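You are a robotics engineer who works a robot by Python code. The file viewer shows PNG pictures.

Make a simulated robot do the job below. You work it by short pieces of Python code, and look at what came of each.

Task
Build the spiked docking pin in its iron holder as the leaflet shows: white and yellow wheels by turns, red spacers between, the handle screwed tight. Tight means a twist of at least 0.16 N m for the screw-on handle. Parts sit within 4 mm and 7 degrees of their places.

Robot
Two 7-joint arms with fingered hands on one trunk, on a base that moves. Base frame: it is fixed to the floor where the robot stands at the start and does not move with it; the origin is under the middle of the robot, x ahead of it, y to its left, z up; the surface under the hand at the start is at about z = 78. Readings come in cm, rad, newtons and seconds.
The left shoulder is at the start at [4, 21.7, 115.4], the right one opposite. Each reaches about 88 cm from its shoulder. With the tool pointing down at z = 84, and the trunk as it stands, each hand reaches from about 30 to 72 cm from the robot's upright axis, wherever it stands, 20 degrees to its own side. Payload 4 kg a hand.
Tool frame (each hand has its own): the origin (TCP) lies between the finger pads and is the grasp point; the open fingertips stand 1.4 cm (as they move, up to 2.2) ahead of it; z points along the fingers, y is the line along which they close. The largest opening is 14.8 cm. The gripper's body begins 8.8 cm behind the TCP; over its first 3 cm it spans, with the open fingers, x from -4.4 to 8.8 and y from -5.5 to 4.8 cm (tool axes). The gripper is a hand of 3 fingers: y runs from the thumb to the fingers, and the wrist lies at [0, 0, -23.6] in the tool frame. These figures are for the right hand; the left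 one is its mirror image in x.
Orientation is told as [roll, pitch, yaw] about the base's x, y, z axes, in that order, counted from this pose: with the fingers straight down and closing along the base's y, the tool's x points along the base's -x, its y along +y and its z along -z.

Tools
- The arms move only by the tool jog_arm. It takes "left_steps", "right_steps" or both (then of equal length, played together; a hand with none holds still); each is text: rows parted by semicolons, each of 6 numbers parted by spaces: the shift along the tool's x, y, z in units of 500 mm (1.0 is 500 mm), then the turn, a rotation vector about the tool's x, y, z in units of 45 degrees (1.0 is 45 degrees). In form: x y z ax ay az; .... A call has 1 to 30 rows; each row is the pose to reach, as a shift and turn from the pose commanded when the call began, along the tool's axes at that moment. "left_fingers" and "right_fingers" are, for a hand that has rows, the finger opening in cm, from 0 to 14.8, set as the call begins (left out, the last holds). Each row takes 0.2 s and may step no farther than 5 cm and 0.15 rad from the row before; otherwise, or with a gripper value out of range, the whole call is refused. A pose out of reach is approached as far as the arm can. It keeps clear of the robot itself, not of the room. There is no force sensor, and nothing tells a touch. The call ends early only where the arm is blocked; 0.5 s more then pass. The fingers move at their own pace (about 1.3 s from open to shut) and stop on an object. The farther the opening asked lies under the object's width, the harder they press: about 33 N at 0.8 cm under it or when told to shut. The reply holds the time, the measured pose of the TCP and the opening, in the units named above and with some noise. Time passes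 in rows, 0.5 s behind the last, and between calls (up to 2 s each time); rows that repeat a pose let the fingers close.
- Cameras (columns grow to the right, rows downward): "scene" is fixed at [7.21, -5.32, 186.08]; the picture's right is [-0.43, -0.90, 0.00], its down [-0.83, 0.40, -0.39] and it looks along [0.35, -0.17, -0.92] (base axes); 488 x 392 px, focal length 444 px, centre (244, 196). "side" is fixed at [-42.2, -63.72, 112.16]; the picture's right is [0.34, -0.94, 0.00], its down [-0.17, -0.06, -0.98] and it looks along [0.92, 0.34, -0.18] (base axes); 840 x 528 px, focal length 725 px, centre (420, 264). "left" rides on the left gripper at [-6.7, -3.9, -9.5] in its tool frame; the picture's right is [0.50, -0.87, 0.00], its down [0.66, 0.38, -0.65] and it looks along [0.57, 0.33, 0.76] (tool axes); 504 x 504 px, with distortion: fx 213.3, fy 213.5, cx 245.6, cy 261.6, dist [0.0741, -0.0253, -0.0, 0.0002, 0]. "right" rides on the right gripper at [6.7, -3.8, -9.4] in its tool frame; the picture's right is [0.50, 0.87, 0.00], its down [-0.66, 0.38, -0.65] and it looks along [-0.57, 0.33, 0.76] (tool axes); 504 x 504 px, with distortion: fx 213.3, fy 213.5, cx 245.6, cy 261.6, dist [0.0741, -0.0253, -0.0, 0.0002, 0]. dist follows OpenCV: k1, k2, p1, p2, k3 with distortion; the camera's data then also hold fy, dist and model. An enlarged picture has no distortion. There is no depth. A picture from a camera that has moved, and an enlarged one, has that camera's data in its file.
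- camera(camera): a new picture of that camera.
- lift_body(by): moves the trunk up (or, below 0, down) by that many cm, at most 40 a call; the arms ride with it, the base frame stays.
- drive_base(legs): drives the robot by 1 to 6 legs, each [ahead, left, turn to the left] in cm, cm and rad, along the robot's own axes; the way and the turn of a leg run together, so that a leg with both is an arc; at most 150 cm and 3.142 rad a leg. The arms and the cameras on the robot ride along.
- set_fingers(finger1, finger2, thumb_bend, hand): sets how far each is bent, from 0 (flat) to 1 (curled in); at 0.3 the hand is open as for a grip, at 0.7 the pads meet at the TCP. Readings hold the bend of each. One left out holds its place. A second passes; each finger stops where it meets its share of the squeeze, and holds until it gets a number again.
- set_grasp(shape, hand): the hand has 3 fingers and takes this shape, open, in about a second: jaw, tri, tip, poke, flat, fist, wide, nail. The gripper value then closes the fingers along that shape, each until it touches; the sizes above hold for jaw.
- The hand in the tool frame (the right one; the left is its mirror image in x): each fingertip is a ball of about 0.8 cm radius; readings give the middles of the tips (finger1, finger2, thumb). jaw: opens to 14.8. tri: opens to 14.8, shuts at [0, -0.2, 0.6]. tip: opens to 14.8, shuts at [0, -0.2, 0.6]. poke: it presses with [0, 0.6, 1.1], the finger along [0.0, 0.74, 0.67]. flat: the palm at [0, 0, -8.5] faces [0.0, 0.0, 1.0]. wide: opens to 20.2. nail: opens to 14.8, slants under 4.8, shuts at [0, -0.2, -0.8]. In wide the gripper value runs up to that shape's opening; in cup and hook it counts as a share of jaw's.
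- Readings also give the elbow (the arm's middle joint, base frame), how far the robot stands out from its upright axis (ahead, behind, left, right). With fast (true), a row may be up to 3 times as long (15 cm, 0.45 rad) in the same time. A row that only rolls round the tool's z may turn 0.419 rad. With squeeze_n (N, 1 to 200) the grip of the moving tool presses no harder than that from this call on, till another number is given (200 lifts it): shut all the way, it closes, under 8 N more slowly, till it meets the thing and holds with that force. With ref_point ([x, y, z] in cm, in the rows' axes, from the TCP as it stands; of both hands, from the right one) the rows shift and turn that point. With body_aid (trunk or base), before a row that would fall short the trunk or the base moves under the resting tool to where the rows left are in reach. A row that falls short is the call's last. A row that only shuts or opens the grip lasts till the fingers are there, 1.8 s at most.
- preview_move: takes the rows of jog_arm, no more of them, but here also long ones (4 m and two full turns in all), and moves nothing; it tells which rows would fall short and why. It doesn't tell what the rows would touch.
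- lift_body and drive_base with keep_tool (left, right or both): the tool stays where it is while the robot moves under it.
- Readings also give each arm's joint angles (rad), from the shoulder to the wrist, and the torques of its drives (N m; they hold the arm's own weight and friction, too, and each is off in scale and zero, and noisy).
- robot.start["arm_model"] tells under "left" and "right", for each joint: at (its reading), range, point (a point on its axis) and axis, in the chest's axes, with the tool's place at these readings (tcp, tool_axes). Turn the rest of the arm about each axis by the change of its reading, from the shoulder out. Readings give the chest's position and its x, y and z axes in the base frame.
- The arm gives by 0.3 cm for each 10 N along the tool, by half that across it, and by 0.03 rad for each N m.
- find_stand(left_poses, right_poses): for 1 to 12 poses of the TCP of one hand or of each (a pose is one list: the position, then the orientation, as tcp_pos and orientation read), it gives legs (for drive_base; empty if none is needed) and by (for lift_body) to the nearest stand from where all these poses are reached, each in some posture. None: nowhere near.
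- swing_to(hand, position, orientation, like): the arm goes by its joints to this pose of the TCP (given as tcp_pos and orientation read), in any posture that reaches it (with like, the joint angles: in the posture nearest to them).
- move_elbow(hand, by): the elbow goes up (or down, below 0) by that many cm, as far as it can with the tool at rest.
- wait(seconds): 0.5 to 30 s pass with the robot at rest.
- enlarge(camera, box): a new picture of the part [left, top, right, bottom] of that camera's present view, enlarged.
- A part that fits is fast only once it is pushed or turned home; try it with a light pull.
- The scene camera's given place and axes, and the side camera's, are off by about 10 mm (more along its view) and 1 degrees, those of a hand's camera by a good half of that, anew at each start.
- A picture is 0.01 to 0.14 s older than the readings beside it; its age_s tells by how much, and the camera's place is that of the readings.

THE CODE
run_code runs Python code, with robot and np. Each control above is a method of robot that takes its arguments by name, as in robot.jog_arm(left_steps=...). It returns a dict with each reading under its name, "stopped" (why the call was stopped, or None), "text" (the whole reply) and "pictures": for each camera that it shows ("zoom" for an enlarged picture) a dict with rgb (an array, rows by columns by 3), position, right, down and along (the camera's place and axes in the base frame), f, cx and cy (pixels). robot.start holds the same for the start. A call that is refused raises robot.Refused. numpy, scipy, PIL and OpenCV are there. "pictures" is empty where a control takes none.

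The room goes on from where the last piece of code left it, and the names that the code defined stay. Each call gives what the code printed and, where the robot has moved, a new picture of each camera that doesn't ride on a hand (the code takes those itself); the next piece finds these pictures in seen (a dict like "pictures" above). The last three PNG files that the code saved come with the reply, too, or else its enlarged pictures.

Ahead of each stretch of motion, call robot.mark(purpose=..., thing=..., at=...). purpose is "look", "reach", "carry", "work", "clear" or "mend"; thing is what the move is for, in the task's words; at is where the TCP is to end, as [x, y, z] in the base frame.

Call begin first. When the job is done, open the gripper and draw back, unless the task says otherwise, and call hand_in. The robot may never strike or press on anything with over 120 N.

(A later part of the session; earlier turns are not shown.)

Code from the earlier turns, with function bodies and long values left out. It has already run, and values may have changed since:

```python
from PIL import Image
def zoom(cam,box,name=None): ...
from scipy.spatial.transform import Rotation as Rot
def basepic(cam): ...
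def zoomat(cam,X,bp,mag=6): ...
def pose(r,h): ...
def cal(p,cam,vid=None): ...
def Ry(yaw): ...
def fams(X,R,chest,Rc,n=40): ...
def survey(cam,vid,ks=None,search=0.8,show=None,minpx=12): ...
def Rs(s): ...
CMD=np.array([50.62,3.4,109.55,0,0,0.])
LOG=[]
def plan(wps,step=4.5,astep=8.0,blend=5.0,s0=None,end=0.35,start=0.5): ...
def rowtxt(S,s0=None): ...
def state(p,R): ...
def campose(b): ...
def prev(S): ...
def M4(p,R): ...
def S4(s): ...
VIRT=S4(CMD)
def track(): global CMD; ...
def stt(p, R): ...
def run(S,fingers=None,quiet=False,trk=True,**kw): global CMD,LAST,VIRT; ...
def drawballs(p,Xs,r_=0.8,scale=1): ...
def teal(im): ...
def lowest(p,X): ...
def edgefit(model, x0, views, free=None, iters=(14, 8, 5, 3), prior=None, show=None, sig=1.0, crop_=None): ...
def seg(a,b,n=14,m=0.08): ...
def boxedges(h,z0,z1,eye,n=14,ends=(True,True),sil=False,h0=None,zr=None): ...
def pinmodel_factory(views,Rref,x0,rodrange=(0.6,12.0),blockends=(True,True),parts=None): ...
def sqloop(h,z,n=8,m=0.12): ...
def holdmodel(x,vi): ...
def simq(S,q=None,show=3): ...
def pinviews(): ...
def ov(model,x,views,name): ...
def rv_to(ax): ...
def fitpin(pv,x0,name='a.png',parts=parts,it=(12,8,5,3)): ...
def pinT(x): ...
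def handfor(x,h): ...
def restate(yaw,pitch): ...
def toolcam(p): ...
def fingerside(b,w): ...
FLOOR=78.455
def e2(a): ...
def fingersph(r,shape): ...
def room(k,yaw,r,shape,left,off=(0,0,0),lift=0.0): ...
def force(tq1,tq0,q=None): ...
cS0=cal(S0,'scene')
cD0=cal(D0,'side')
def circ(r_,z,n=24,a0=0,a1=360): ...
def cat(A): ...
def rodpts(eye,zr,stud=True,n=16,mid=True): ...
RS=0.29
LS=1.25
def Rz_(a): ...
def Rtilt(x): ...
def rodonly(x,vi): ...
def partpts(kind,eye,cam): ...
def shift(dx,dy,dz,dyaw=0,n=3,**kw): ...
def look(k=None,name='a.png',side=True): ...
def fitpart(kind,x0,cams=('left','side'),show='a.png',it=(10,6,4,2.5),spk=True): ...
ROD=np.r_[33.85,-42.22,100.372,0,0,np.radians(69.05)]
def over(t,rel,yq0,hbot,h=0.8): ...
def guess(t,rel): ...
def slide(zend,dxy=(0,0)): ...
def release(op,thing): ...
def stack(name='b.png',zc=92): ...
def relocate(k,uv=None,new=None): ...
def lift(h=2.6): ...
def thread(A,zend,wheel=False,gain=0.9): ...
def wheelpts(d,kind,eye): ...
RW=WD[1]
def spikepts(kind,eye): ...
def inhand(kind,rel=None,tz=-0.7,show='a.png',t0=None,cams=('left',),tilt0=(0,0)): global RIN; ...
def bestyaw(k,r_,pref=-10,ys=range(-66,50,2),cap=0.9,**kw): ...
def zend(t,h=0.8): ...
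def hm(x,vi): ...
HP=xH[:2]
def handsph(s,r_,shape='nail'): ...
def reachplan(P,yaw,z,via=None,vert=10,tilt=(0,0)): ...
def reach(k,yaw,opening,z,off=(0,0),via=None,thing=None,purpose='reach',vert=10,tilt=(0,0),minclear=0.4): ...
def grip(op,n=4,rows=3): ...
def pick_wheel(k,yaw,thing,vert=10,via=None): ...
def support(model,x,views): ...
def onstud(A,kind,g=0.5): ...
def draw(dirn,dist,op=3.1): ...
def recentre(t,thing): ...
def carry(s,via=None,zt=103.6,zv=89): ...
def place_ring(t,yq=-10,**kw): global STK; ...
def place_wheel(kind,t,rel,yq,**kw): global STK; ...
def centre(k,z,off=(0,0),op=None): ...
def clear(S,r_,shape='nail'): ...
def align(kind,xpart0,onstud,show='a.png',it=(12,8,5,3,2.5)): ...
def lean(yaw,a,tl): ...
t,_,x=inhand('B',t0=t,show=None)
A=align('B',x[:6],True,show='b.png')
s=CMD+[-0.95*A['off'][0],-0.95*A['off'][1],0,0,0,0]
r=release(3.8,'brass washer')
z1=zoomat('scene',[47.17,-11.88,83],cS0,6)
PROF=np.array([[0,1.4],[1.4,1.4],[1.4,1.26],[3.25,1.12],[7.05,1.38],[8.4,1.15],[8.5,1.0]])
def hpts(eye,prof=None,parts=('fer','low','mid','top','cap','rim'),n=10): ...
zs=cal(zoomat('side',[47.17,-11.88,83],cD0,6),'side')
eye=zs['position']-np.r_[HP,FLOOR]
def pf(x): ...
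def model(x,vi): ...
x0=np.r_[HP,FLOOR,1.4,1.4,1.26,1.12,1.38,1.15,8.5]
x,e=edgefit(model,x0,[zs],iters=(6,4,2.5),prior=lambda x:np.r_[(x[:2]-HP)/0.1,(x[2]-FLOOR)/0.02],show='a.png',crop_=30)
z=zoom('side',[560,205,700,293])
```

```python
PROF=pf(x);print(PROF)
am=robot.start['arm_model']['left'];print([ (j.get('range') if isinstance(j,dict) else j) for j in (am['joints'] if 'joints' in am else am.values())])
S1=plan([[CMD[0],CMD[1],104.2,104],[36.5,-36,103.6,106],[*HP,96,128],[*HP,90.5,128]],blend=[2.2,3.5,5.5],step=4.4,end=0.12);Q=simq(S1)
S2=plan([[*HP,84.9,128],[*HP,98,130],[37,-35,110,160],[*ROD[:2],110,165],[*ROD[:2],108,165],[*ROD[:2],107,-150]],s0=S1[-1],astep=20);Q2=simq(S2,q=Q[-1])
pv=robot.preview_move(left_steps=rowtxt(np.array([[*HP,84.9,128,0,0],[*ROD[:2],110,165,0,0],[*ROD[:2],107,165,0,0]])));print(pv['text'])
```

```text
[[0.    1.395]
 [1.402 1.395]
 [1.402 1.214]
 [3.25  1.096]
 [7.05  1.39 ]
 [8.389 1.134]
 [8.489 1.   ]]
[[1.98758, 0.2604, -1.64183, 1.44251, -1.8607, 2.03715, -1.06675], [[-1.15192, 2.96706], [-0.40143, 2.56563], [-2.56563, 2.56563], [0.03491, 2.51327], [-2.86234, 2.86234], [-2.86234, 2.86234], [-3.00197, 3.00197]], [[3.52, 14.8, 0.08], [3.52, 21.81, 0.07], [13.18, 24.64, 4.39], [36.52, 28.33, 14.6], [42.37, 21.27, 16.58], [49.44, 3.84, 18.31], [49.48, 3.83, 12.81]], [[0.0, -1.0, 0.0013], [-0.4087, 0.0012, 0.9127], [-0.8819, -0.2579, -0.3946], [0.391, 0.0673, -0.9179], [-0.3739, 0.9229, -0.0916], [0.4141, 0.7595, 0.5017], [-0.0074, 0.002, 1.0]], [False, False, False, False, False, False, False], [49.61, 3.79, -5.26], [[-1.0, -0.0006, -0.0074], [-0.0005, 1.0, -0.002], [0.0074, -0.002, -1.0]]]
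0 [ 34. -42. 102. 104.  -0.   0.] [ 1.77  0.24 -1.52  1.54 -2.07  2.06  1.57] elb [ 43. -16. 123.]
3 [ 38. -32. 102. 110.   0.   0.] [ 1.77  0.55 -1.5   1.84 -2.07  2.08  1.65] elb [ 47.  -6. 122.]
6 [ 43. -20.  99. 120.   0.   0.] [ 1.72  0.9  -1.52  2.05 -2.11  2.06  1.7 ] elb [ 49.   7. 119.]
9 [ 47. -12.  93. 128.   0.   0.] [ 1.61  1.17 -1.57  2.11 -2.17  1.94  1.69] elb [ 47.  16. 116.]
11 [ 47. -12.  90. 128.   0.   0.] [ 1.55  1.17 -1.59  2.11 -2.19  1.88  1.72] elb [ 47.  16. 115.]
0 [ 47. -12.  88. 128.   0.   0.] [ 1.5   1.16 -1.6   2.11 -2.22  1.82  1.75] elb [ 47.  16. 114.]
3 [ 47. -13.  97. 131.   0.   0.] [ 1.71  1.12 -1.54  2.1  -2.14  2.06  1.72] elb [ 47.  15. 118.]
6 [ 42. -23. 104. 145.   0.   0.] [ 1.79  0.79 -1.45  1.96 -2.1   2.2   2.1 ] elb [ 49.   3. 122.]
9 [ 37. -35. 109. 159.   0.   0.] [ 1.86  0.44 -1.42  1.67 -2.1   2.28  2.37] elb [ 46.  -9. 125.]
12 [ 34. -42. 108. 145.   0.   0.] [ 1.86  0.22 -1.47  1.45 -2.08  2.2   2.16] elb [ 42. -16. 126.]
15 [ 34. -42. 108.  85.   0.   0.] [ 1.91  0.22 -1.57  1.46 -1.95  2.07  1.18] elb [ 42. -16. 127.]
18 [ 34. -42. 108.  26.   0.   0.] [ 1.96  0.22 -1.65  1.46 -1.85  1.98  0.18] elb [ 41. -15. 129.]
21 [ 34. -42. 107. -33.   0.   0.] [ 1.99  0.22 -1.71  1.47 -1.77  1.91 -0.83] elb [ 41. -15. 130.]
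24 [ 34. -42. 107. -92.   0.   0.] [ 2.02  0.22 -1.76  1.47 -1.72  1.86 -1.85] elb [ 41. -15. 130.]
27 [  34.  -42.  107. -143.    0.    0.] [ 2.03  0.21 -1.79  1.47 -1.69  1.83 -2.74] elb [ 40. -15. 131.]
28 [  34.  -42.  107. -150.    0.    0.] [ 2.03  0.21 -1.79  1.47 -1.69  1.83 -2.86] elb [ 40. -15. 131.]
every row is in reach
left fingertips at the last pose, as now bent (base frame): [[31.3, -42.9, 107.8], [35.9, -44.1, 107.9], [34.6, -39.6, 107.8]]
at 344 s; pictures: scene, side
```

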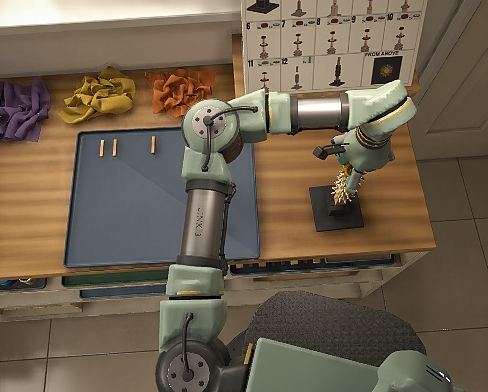

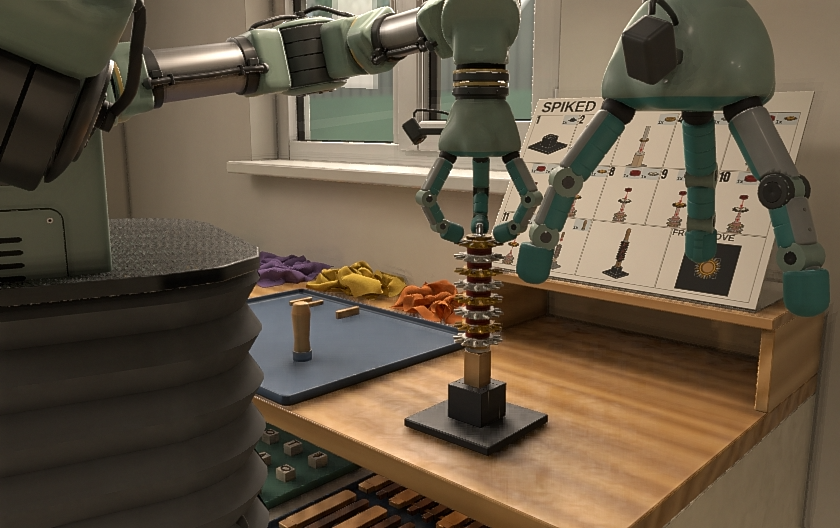

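```python
print(clear(S1,2.7))
robot.mark(purpose='reach',thing='handle',at=[float(HP[0]),float(HP[1]),84.9])
r=run(S1)
LAST=robot.set_grasp(shape='jaw',hand='left');print(LAST['left_gripper_width'],LAST['left_fingertips'])
def fith(x0,show='a.png',parts_l=('fer','low','mid','top','cap','rim'),parts_s=('fer','low','mid','top','cap','rim'),it=(10,6,4,2.5),magl=3.0,tp=0.1):
    C=x0[:3]+[0,0,4];vs=[cal(zoomat('left',C,cal(basepic('left'),'left'),magl),'left'),cal(zoomat('side',C,cD0,6),'side')]
    pp=[hpts(Rtilt([*x0[3:5],0]).T@(v['position']-x0[:3]),parts=p) for v,p in zip(vs,(parts_l,parts_s))]
    def model(x,vi):
        R=Rtilt([*x[3:5],0]);P=pp[vi][0]@R.T+x[:3];return (P+x[5:8] if vi==0 else P),pp[vi][1]@R.T
    x,e=edgefit(model,np.r_[x0[:5],0,0,0],vs,iters=it,prior=lambda x:np.r_[x[5:8]/0.1,x[3:5]/tp],show=show,crop_=40)
    pc_,Rc_=campose(basepic('left'));t=Rc_.T@(x[:3]+x[5:8]-pc_);a=Rc_.T@Rtilt([*x[3:5],0])[:,2]
    print('bottom',x[:3].round(2),'tilt',np.degrees(x[3:5]).round(2),'cam',x[5:8].round(2),'| in tool',t.round(2),'axis',np.degrees(a[:2]).round(2),'e %.2f'%e);return x,t,a
xh,th,ah=fith(np.r_[HP,FLOOR,0,0],tp=0.002);print(Rs(CMD)@th)
```

```text
{'handle': 3.72, 'shelf': 9.0, 'leaflet': 9.0, 'pin': 1.53}
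t 346.3 cmd [ 47.17 -11.88  90.5  128.     0.     0.  ] err [-0.01 -0.06 -0.12  0.    0.   -0.17] camerr [ 0.02 -0.01 -0.08 -0.04  0.07 -0.11] 
  w 3.69 q [ 1.54  1.18 -1.56  2.12 -2.2   1.89  1.71] chest z 115.07
14.4 [[-6.94, 3.89, 0.6], [6.97, 4.0, 0.56], [0.05, -8.14, 0.6]]
bottom [ 47.22 -11.85  78.43] tilt [-0.13  0.19] cam [ 0.05 -0.03  0.1 ] | in tool [ 0.04 -0.07 11.87] axis [ 0.01 -0.16] e 0.21
[  0.08    0.007 -11.873]
at 347 s; pictures: scene, side, a.png
```

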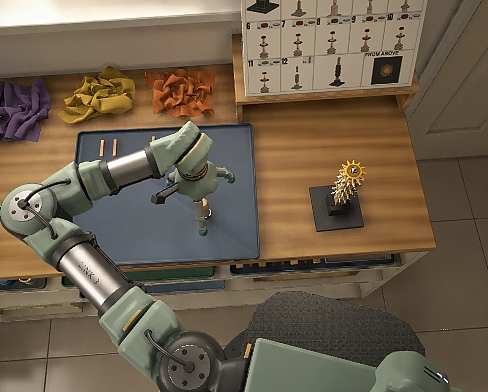

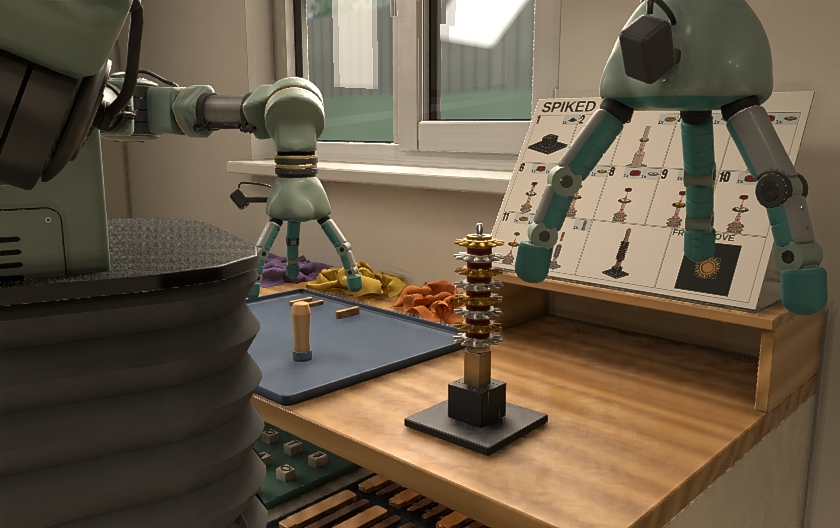

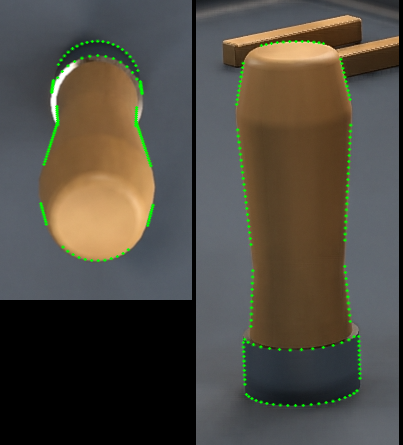

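```python
s=CMD.copy();r=run([s-[0,0,z,0,0,0] for z in(0.9,2.4,3.9,4.9,5.4)],fingers=4.0)
xh,th,ah=fith(np.r_[xh[:3],0,0],tp=0.002,parts_s=('fer','low','rim','cap'),parts_l=('fer','low','rim','cap','top'),magl=2.4);print(r['left_fingertips'])
Image.fromarray(zoomat('side',[*HP,84],cD0,6)['rgb']).save('b.png')
```

```text
t 349.6 cmd [ 47.18 -11.88  85.1  128.     0.    -0.01] err [-0.09 -0.06 -0.06  0.01 -0.   -0.17] camerr [-0.06 -0.01 -0.03 -0.09 -0.   -0.07] 
  w 4.05 q [ 1.4   1.17 -1.58  2.11 -2.26  1.76  1.78] chest z 115.07
bottom [ 47.21 -11.85  78.44] tilt [0.02 0.02] cam [ 0.08 -0.09  0.  ] | in tool [ 0.14 -0.11  6.62] axis [0.11 0.06] e 0.17
[[-2.09, 1.2, 0.53], [2.14, 1.22, 0.49], [-0.01, -2.9, 0.52]]
at 350 s; pictures: scene, side, a.png, b.png
```

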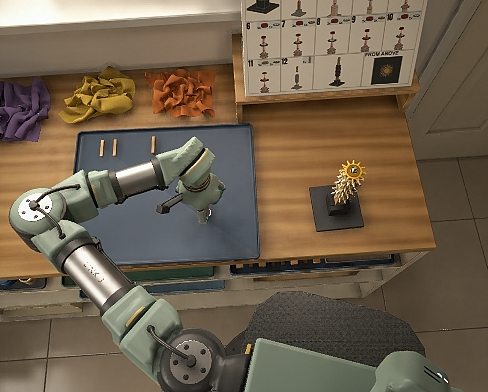

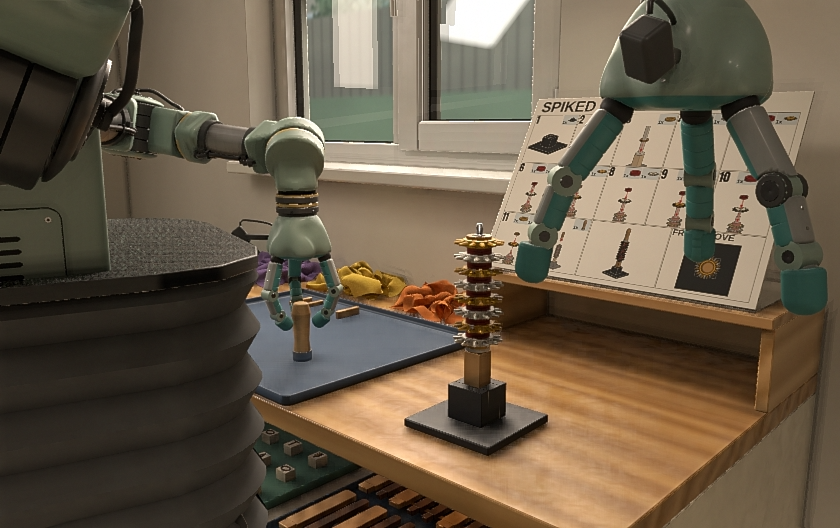

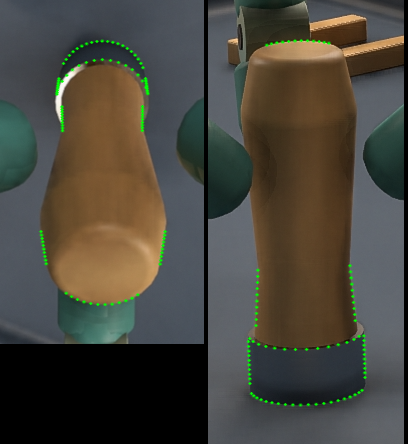

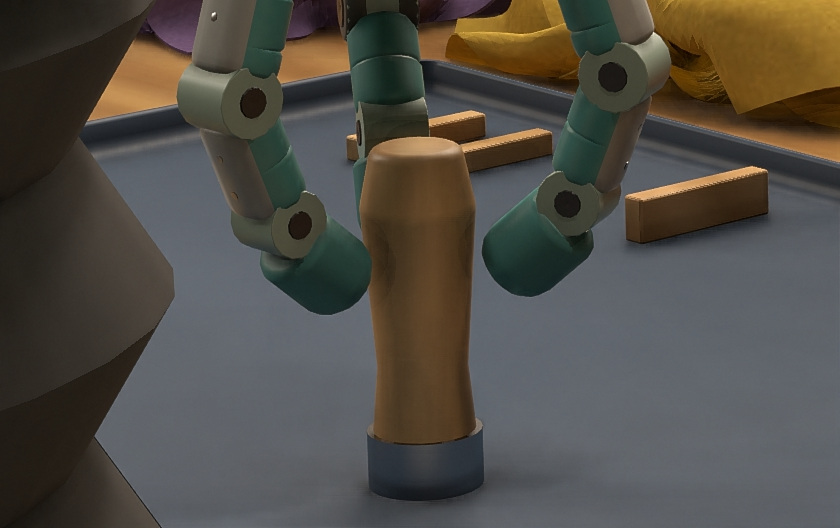

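```python
c=robot.camera(camera='left');print(c.keys());print(c['text'][:1500])
Image.fromarray(zoomat('left',CMD[:3],cal(c['pictures']['left'],'left'),1.8)['rgb']).save('a.png')
```

```text
dict_keys(['stopped', 'text', 'taken', 'pictures'])
taken
at 350 s; pictures: a.png
```

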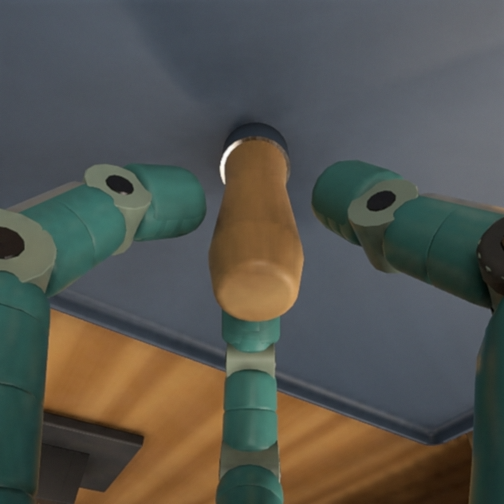

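```python
s=CMD+np.r_[Rs(CMD)@[0.03,0.14,0],0,0,0]
r=run([s,s,s],fingers=0,squeeze_n=7.5,trk=False);print(r['left_fingertips'])
xh,th,ah=fith(np.r_[xh[:3],0,0],parts_s=('fer','low','rim','cap','top'),parts_l=('fer','low','rim','cap','top'),magl=2.4)
```

```text
t 350.8 cmd [ 47.08 -11.99  85.09 127.99   0.    -0.  ] err [-0.03 -0.09 -0.11  0.01  0.   -0.17] camerr [-0.1   0.01 -0.04 -0.06 -0.03 -0.07] 
  w 2.2 q [ 1.4   1.16 -1.58  2.11 -2.26  1.76  1.78] chest z 115.07
[[-1.53, 0.92, 0.56], [1.63, 0.89, 0.65], [-0.02, -2.01, 0.58]]
bottom [ 47.14 -11.88  78.51] tilt [ 1.06 -0.82] cam [ 0.08  0.   -0.03] | in tool [ 0.06 -0.26  6.57] axis [0.4  1.32] e 0.18
at 351 s; pictures: scene, side, a.png
```

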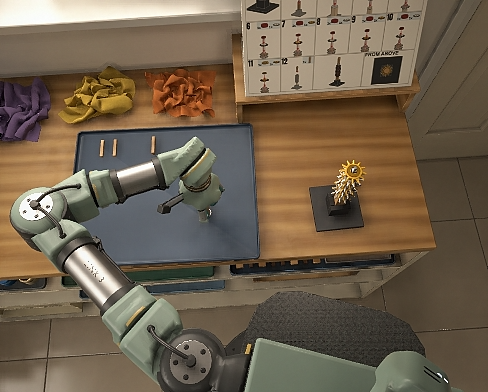

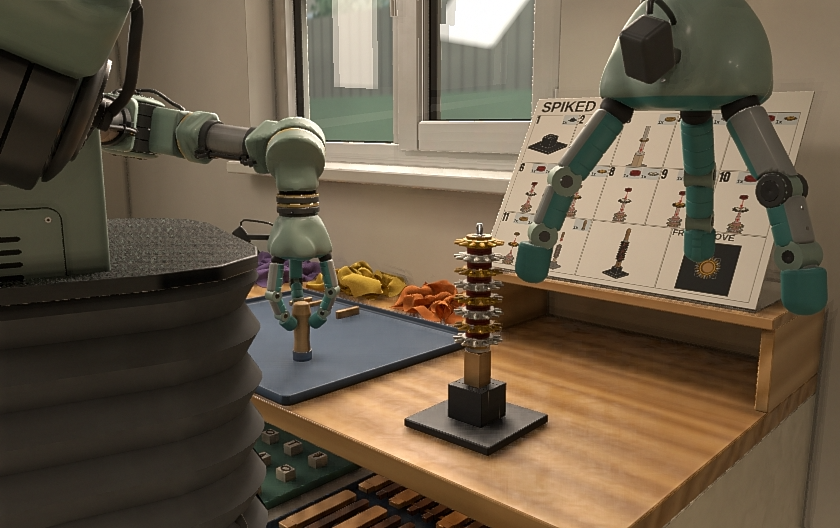

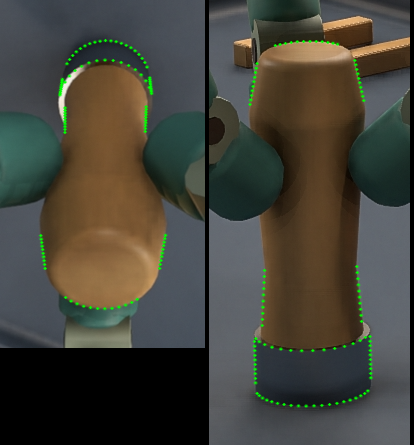

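```python
YQ=165;v=Ry(YQ)@th;tgt=np.r_[ROD[:2]-v[:2]-[-0.08,0.0],101.62+0.5+th[2],YQ,0,0];print(tgt)
u=(tgt[:2]-CMD[:2]);u/=np.linalg.norm(u)
S=plan([[CMD[0],CMD[1],95,131],[*(tgt[:2]-u*9),110.6,160],[*tgt[:2],110.6,YQ],tgt],blend=[7,4.5,1.3],step=4.3,end=0.12,start=0.2)
B=S[:,:3]-[0,0,6.6];print(np.c_[np.linalg.norm(B[:,:2]-ROD[:2],axis=1),B[:,2]].round(1).T);print(clear(S[6:],2.0,'jaw'))
robot.mark(purpose='carry',thing='handle',at=[float(tgt[0]),float(tgt[1]),107.8])
r=run(S,squeeze_n=12);print(r['left_fingertips'])
pc_,Rc_=campose(basepic('left'));x0=np.r_[pc_+Rc_@th,0,0]
C=x0[:3]+[0,0,2]
Image.fromarray(zoomat('side',C,cD0,5)['rgb']).save('b.png');Image.fromarray(zoomat('left',C,cal(basepic('left'),'left'),3)['rgb']).save('c.png')
xh,th2,ah=fith(x0,parts_s=('fer','low','rim','top'),parts_l=('fer','low','rim','cap','top'),magl=2.4)
```

```text
[ 33.843 -42.472 108.695 165.      0.      0.   ]
[[ 33.   33.   32.8  31.1  28.1  24.8  21.4  18.   14.6  11.2   7.4   3.4   0.5   0.2   0.2]
 [ 79.3  81.5  85.1  88.7  91.5  93.7  95.9  98.1 100.2 102.4 103.7 104.  103.9 102.6 102.1]]
{'handle': 9.0, 'shelf': 9.0, 'leaflet': 9.0, 'pin': 7.27}
t 355.0 cmd [ 33.84 -42.47 108.69 165.     0.     0.  ] err [-0.08  0.05  0.17 -0.07 -0.04  0.3 ] camerr [-0.05 -0.02 -0.04 -0.02  0.02  0.21] 
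  w 2.34 q [ 1.84  0.22 -1.41  1.46 -2.15  2.28  2.49] chest z 115.07
[[-1.56, 0.84, 0.5], [1.5, 0.79, 0.53], [0.03, -1.97, 0.5]]
bottom [ 34.09 -42.26 102.32] tilt [0.17 0.26] cam [-0.16 -0.11 -0.15] | in tool [ 0.11 -0.15  6.48] axis [0.28 0.12] e 0.28
at 355 s; pictures: scene, side, b.png, c.png, a.png
```

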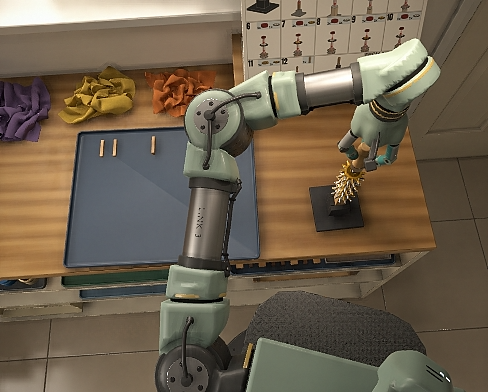

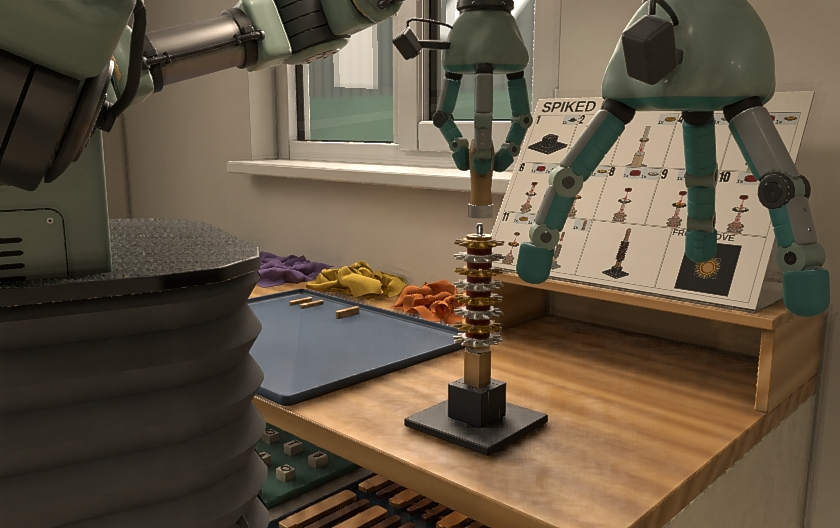

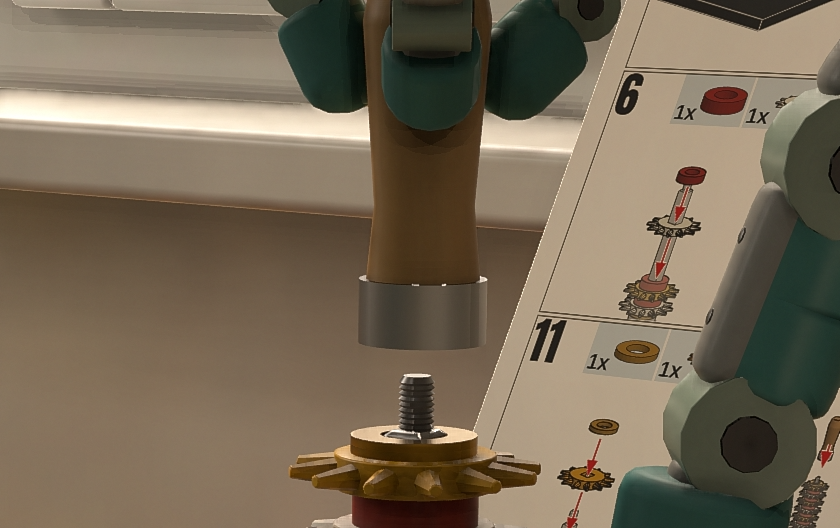

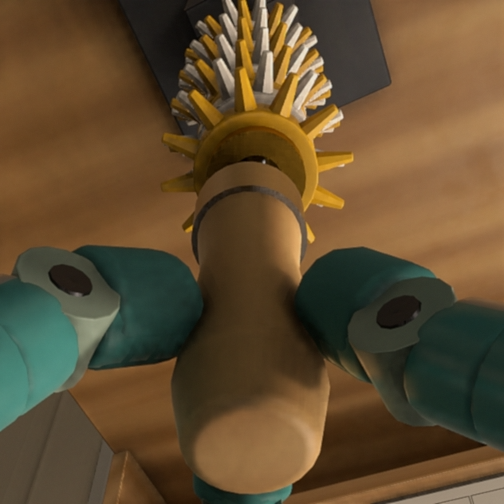

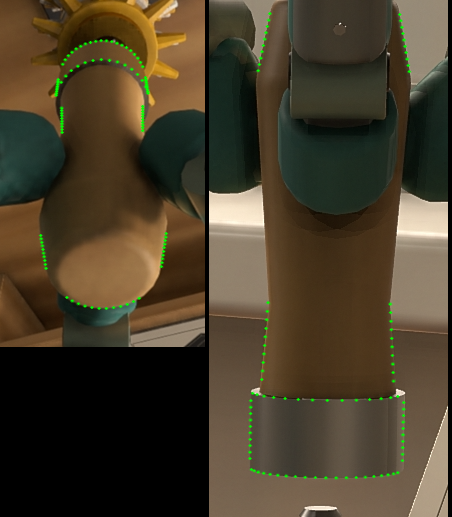

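```python
def halign(xh0,show='a.png',stud=True,parts_s=('fer','low','rim','top'),it=(8,5,3,2.5),c0=(0,0,0),rod0=None,free_rod=0.04):
    C=xh0[:3];rod0=ROD if rod0 is None else rod0
    vs=[cal(zoomat('left',C+[0,0,3],cal(basepic('left'),'left'),3.0),'left'),cal(zoomat('side',C+[0,0,2.6],cD0,6),'side')]
    hp=[hpts(Rtilt([*xh0[3:5],0]).T@(v['position']-C),parts=p) for v,p in zip(vs,(('low','rim','cap','top'),parts_s))]
    e=[v['position']-rod0[:3] for v in vs];az=[np.degrees(np.arctan2(a[1],a[0])) for a in e]
    rp=[cat([circ(RW,-0.4,30,az[0]-80,az[0]+84),circ(1.4,0,16,az[0]-50,az[0]+55)]),
        cat([circ(RW,-0.4,8,az[1]+60,az[1]+100),circ(RW,-0.4,8,az[1]-95,az[1]-55),circ(1.4,0,14,az[1]-60,az[1]+65)]+([circ(RS,LS,20)] if stud else []))]
    def model(x,vi):
        R=Rtilt([*x[3:5],0]);P=np.vstack([hp[vi][0]@R.T+x[:3],rp[vi][0]+x[8:11]]);return (P+x[5:8] if vi==0 else P),np.vstack([hp[vi][1]@R.T,rp[vi][1]])
    pr=lambda x:np.r_[x[5:8]/0.15,x[3:5]/0.05,(x[8:11]-rod0[:3])/[free_rod,0.1,0.04]]
    c=[]
    for dc in([0,0,0],[.12,0,0],[-.12,0,0],[0,.12,0],[0,-.12,0],[0,0,.12],[0,0,-.12]):
        y=np.r_[xh0[:5],np.add(c0,dc),rod0[:3]];y,_=edgefit(model,y,vs,iters=it,prior=pr);c.append((support(model,y,vs),y))
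    c.sort(key=lambda a:-a[0]);x,er=edgefit(model,c[0][1],vs,iters=(2.5,),prior=pr,show=show,crop_=30)
    pc_,Rc_=campose(basepic('left'));t=Rc_.T@(x[:3]+x[5:8]-pc_)
    print('handle-rod',(x[:3]-x[8:11]).round(3),'tilt',np.degrees(x[3:5]).round(2),'rod',x[8:11].round(2),'cam',x[5:8].round(2),'in tool',t.round(2),'e %.2f'%er,[int(a[0]) for a in c]);print([ (a[1][:2]-a[1][8:10]).round(2) for a in c[:4]])
    return x,t
xa,th2=halign(xh,c0=xh[5:8]*0.5)
im=Image.open('a.png');im.resize((im.width*2,im.height*2),Image.LANCZOS).save('a.png')
```

```text
handle-rod [-0.015 -0.241  2.072] tilt [0.03 0.14] rod [ 33.89 -42.09 100.28] cam [ 0.04 -0.03 -0.15] in tool [ 0.09 -0.16  6.44] e 0.30 [224, 224, 224, 221, 212, 211, 209]
[array([-0.02, -0.24]), array([-0.01, -0.24]), array([-0.01, -0.23]), array([ 0.19, -0.12])]
at 355 s; pictures: a.png
```

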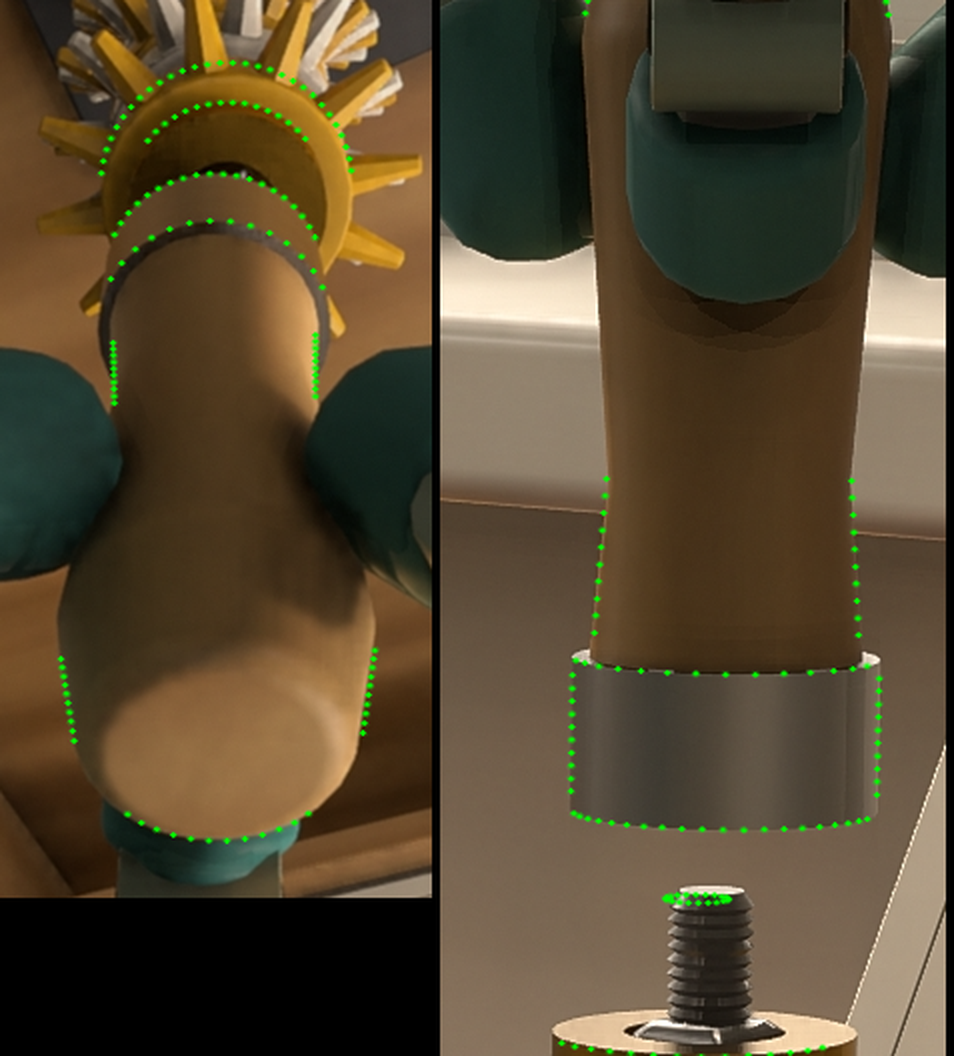

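```python
def halign(xh0,show='a.png',stud=True,parts_s=('fer','low','rim'),it=(6,4,3,2.5),c0=(0,0,0),rod0=None,free_rod=0.04,zs=1.2):
    C=xh0[:3];rod0=ROD if rod0 is None else rod0
    vs=[cal(zoomat('left',C+[0,0,3],cal(basepic('left'),'left'),3.0),'left'),cal(zoomat('side',C+[0,0,zs],cD0,6),'side')]
    hp=[hpts(Rtilt([*xh0[3:5],0]).T@(v['position']-C),parts=p) for v,p in zip(vs,(('low','rim','cap','top'),parts_s))]
    e=[v['position']-rod0[:3] for v in vs];az=[np.degrees(np.arctan2(a[1],a[0])) for a in e]
    def flank(r_,z0,z1,n): return [seg(e2(az[1]+a)*r_+[0,0,z0],e2(az[1]+a)*r_+[0,0,z1],n) for a in(89,-89)]
    rp=[cat([circ(RW,-0.4,30,az[0]-80,az[0]+84),circ(1.4,0,16,az[0]-50,az[0]+55)]),
        cat(flank(1.4,-1.95,-1.5,8)+flank(1.4,-0.35,0,6)+[circ(1.4,0,14,az[1]-60,az[1]+65)]+([circ(RS,LS,10,az[1]+110,az[1]+260)]+flank(0.37,0.2,1.1,12) if stud else []))]
    def model(x,vi):
        R=Rtilt([*x[3:5],0]);P=np.vstack([hp[vi][0]@R.T+x[:3],rp[vi][0]+x[8:11]]);return (P+x[5:8] if vi==0 else P),np.vstack([hp[vi][1]@R.T,rp[vi][1]])
    pr=lambda x:np.r_[x[5:8]/0.15,x[3:5]/0.05,(x[8:11]-rod0[:3])/[free_rod,0.05,0.02]]
    c=[]
    for dc in([0,0,0],[.12,0,0],[-.12,0,0],[0,.12,0],[0,-.12,0],[0,0,.12],[0,0,-.12]):
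        y=np.r_[xh0[:5],np.add(c0,dc),rod0[:3]];y,_=edgefit(model,y,vs,iters=it,prior=pr);c.append((support(model,y,vs),y))
    c.sort(key=lambda a:-a[0]);x,er=edgefit(model,c[0][1],vs,iters=(2.5,),prior=pr,show=show,crop_=30)
    pc_,Rc_=campose(basepic('left'));t=Rc_.T@(x[:3]+x[5:8]-pc_)
    print('handle-rod',(x[:3]-x[8:11]).round(3),'tilt',np.degrees(x[3:5]).round(2),'rod',x[8:11].round(2),'cam',x[5:8].round(2),'in tool',t.round(2),'e %.2f'%er,[int(a[0]) for a in c]);print([ (a[1][:2]-a[1][8:10]).round(2) for a in c[:4]])
    if show: im=Image.open(show);im.resize((im.width*2,im.height*2),Image.LANCZOS).save(show)
    return x,t
xa,th2=halign(np.r_[33.95,-42.33,102.33,0,0],c0=(0,-0.03,-0.1))
tq=np.array([LOG[-1]['tq']]);print(tq)
```

```text
handle-rod [-0.141 -0.167  2.077] tilt [0.27 0.22] rod [ 33.89 -42.19 100.29] cam [ 0.19 -0.01 -0.2 ] in tool [ 0.11 -0.16  6.48] e 0.32 [253, 253, 253, 251, 250, 249, 247]
[array([-0.14, -0.17]), array([-0.11, -0.16]), array([-0.12, -0.17]), array([-0.09, -0.16])]
[[18.53  1.91  8.09 -0.82  0.06  0.1   0.09]]
at 355 s; pictures: a.png
```

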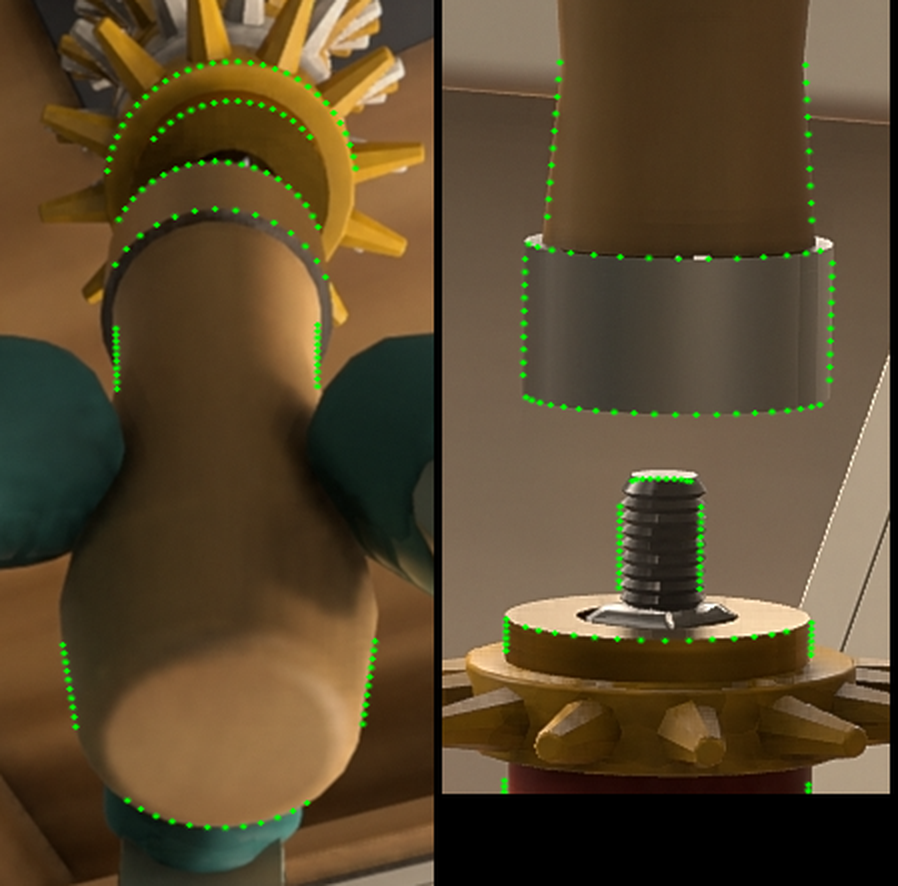

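```python
tq_free=np.array(LOG[-1]['tq'])
s=CMD+[0.125,0.125,0,0,0,0]
r=run([s-[0,0,z,0,0,0] for z in(0.1,0.4,0.75,1.0)]);print(force(LOG[-1]['tq'],tq_free),LOG[-1]['tq'],r['left_fingertips'])
pc_,Rc_=campose(basepic('left'));xa,th3=halign(np.r_[ROD[:2],101.4,0,0],c0=(0.15,-0.01,-0.15),stud=False,rod0=np.r_[33.89,-42.2,100.29])
```

```text
t 356.3 cmd [ 33.97 -42.34 107.7  165.     0.01  -0.01] err [-0.07  0.02  0.07  0.11 -0.07  0.18] camerr [-0.04  0.08  0.06 -0.02 -0.13  0.27] 
  w 2.34 q [ 1.82  0.23 -1.41  1.48 -2.16  2.26  2.51] chest z 115.07
[-0.078  0.044  0.734] [18.81, 1.6, 7.48, -0.95, 0.06, 0.08, 0.04] [[-1.54, 0.82, 0.57], [1.5, 0.79, 0.53], [0.03, -1.97, 0.5]]
handle-rod [-0.05  -0.01   0.985] tilt [0.25 0.03] rod [ 33.89 -42.22 100.29] cam [0.24 0.1  0.02] in tool [ 0.1  -0.16  6.47] e 0.27 [229, 227, 227, 226, 212, 211, 195]
[array([-0.05, -0.01]), array([-0.05, -0.01]), array([-0.06, -0.01]), array([-0.05, -0.01])]
at 356 s; pictures: scene, side, a.png
```

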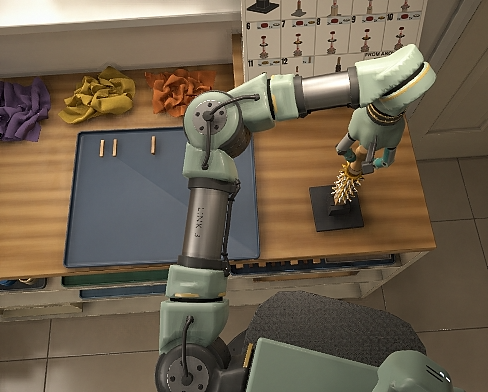

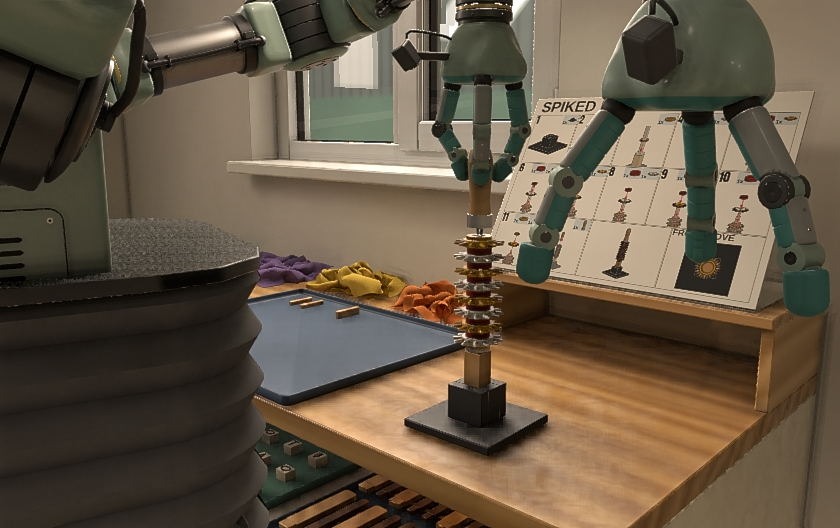

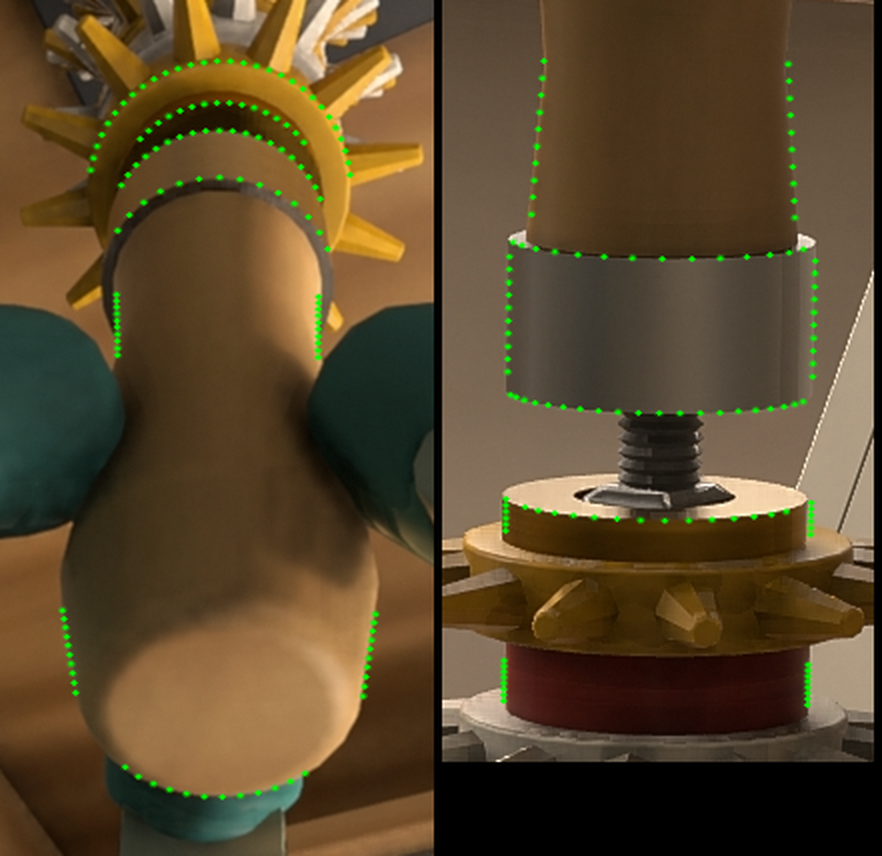

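```python
def gap(show='a.png',z0=None):
    global HB
    C=np.r_[ROD[:2],HB[2] if z0 is None else z0];v=cal(zoomat('side',np.r_[ROD[:2],102.2],cD0,6),'side');eye=v['position']-C
    P,T=hpts(eye,parts=('fer','low','rim'));best=None
    def model(x,vi): R=Rtilt([x[3],x[4],0]);return P@R.T+x[:3],T@R.T
    u=eye[:2]/np.linalg.norm(eye[:2]);pr=lambda x:np.r_[(x[:2]-ROD[:2])@u/0.003,(x[3]*u[1]-x[4]*u[0])/0.0005,x[3:5]/0.1]
    for dz in(0,-0.12,0.12,-0.25):
        y,e=edgefit(model,np.r_[C+[0,0,dz],0,0],[v],iters=(6,4,2.5),prior=pr);s_=support(model,y,[v])
        if best is None or s_>best[0]: best=(s_,y)
    y,e=edgefit(model,best[1],[v],iters=(2.5,),prior=pr,show=show,crop_=90);HB=y[:3]
    print('ferrule above shoulder %.3f side off %.3f tilt'%(y[2]-ROD[2],(y[:2]-ROD[:2])@[-u[1],u[0]]),np.degrees(y[3:5]).round(2),'e %.2f'%e);return y
HB=xa[:3].copy();gap(None)
s=CMD+[0.03,0,0,0,0,0]
r=run([s-[0,0,z,0,0,0] for z in(0.2,0.4)]);print(force(LOG[-1]['tq'],tq_free),LOG[-1]['tq'],r['left_fingertips'])
y=gap(z0=HB[2]-0.3)
```

```text
ferrule above shoulder 0.894 side off -0.017 tilt [0.01 0.  ] e 0.20
t 357.0 cmd [ 33.99 -42.34 107.31 165.01   0.03  -0.01] err [-0.1  -0.    0.1   0.11 -0.06  0.17] camerr [-0.02  0.07  0.1   0.03 -0.02  0.26] 
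  w 2.27 q [ 1.81  0.23 -1.41  1.49 -2.17  2.26  2.51] chest z 115.07
[-0.601  0.338  2.729] [17.4, 1.98, 7.19, -0.95, -0.08, -0.01, 0.01] [[-1.54, 0.82, 0.57], [1.5, 0.79, 0.53], [0.01, -1.93, 0.6]]
ferrule above shoulder 0.628 side off -0.046 tilt [-0.39 -0.11] e 0.22
at 357 s; pictures: scene, side, a.png
```

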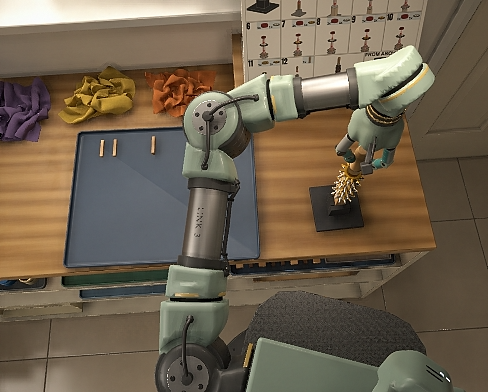

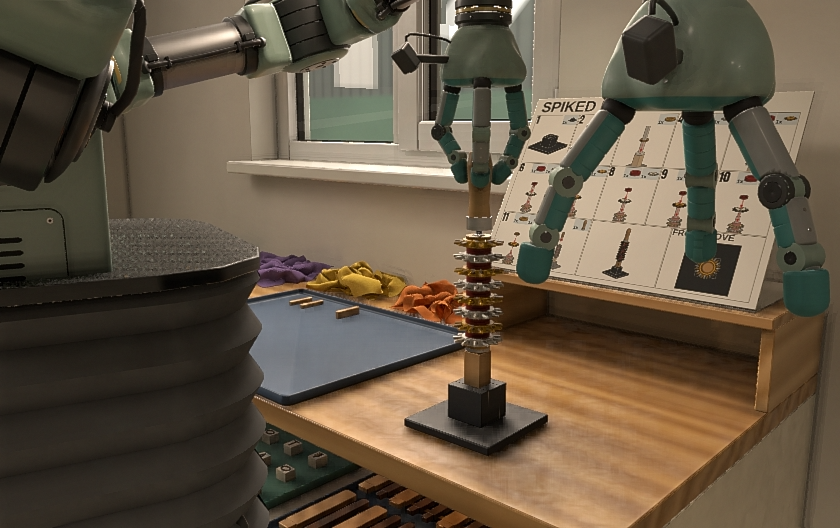

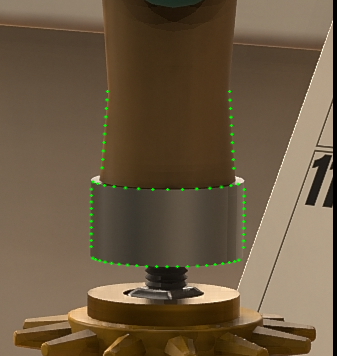

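```python
def twist(deg,dz=0,ref=(0,-0.13,0),step=21,fingers=None,start=0.45,end=0.35,pre=0,quiet=False,**kw):
    # deg>0: clockwise seen from above (about the tool's z), dz>0: down
    global CMD,LAST,VIRT
    n=1
    while True:
        w=np.array([min(1,start+0.35*i,end+0.35*(n-1-i)) for i in range(n)])
        if w.sum()*step>=abs(deg):break
        n+=1
    f=np.r_[np.zeros(pre),np.cumsum(w)/w.sum()];assert len(f)<=30
    txt='; '.join('0 0 %.6f 0 0 %.6f'%(dz*a/50,deg*a/45) for a in f)
    a=dict(left_steps=txt,**kw)
    if ref is not None:a['ref_point']=[float(v) for v in ref]
    if fingers is not None:a['left_fingers']=fingers
    r=robot.jog_arm(**a);LAST=r
    R0=Rs(CMD);R1=R0@Rz_(np.radians(deg));rf=np.zeros(3) if ref is None else np.array(ref,float)
    new=state(CMD[:3]+R0@(rf+[0,0,dz])-R1@rf,R1);new[3]+=360*np.round((CMD[3]-deg-new[3])/360)
    VIRT=VIRT@np.linalg.inv(S4(CMD))@S4(new);CMD=new
    if r['stopped']:print('STOPPED',r['stopped'])
    pm,Rm=pose(r,'left');pc_,Rc_=campose(basepic('left'));Rk=Rs(CMD)
    d=np.r_[pm-CMD[:3],np.degrees(Rot.from_matrix(Rm@Rk.T).as_rotvec())];dc=np.r_[pc_-CMD[:3],np.degrees(Rot.from_matrix(Rc_@Rk.T).as_rotvec())]
    LOG.append(dict(cmd=CMD.copy(),d=d,dc=dc,q=r['left_joint angles'],tq=r['left_joint torques'],t=r['time_s']))
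    if not quiet: print('t',r['time_s'],'cmd',CMD.round(2),'err',d.round(2),'camerr',dc.round(2),'\n  w',r['left_gripper_width'],'q',np.round(r['left_joint angles'],2),'tq',r['left_joint torques'],'\n  tips',r['left_fingertips'])
    return r
print(Rs(CMD).round(2), Rz_(0.1).round(2))
robot.mark(purpose='work',thing='handle',at=[33.9,-42.2,106.8])
try:
    r=twist(120,0.06,step=18)
except robot.Refused as e:
    print('refused',e)
y=gap()
```

```text
[[ 0.97 -0.26  0.  ]
 [-0.26 -0.97 -0.  ]
 [ 0.    0.   -1.  ]] [[ 1.  -0.1  0. ]
 [ 0.1  1.   0. ]
 [ 0.   0.   1. ]]
t 359.1 cmd [ 33.93 -42.12 107.25  45.02   0.     0.05] err [-0.03  0.03  0.04  0.24 -0.01 -0.05] camerr [ 0.09  0.    0.19  0.24 -0.04  0.02] 
  w 2.27 q [ 1.95  0.24 -1.63  1.49 -1.87  2.    0.52] tq [17.56, 1.29, 6.19, -1.67, -0.12, -0.08, -0.03] 
  tips [[-1.54, 0.82, 0.57], [1.6, 0.72, 0.49], [0.01, -1.93, 0.6]]
ferrule above shoulder 0.589 side off 0.047 tilt [-0.03 -0.01] e 0.32
at 359 s; pictures: scene, side, a.png
```

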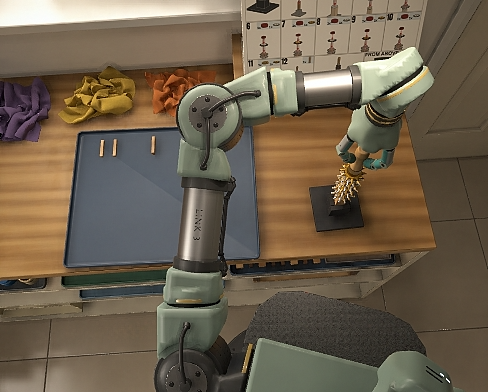

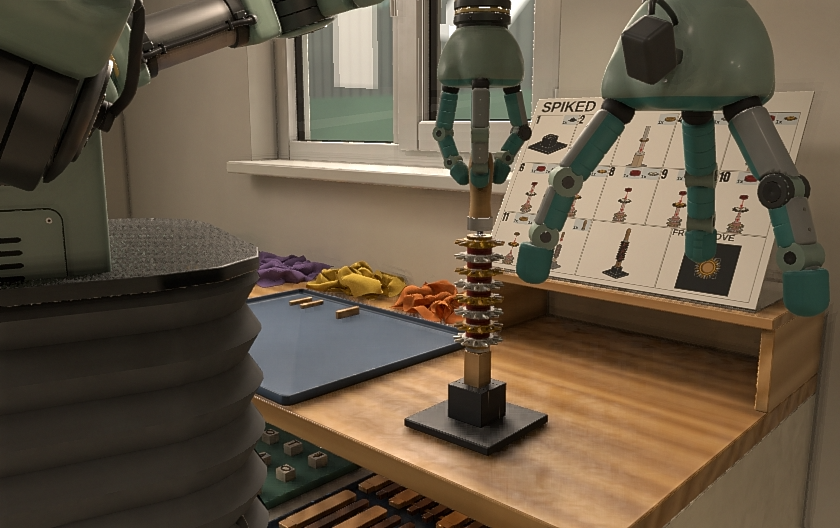

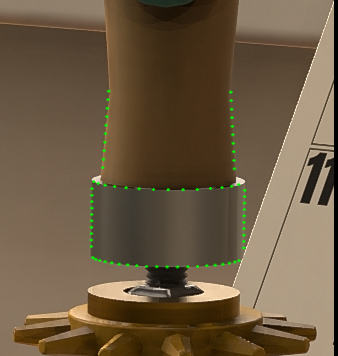

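```python
r=twist(195,0.06,step=22)
y=gap();print(force(LOG[-1]['tq'],tq_free))
Image.fromarray(zoomat('side',[33.85,-42.2,84],cD0,4.2)['rgb']).save('b.png')
```

```text
t 361.8 cmd [  34.09  -42.32  107.19 -149.98    0.01   -0.04] err [-0.14  0.02  0.18  0.08  0.06 -0.31] camerr [-0.03 -0.05  0.1   0.04 -0.03 -0.33] 
  w 2.33 q [ 2.05  0.22 -1.8   1.48 -1.67  1.83 -2.86] tq [17.14, 2.59, 5.99, -2.03, 0.06, 0.02, 0.06] 
  tips [[-1.54, 0.82, 0.57], [1.6, 0.72, 0.49], [-0.01, -1.96, 0.46]]
ferrule above shoulder 0.514 side off -0.016 tilt [-0.23 -0.06] e 0.15
[-0.989 -0.03   3.017]
at 362 s; pictures: scene, side, a.png, b.png
```

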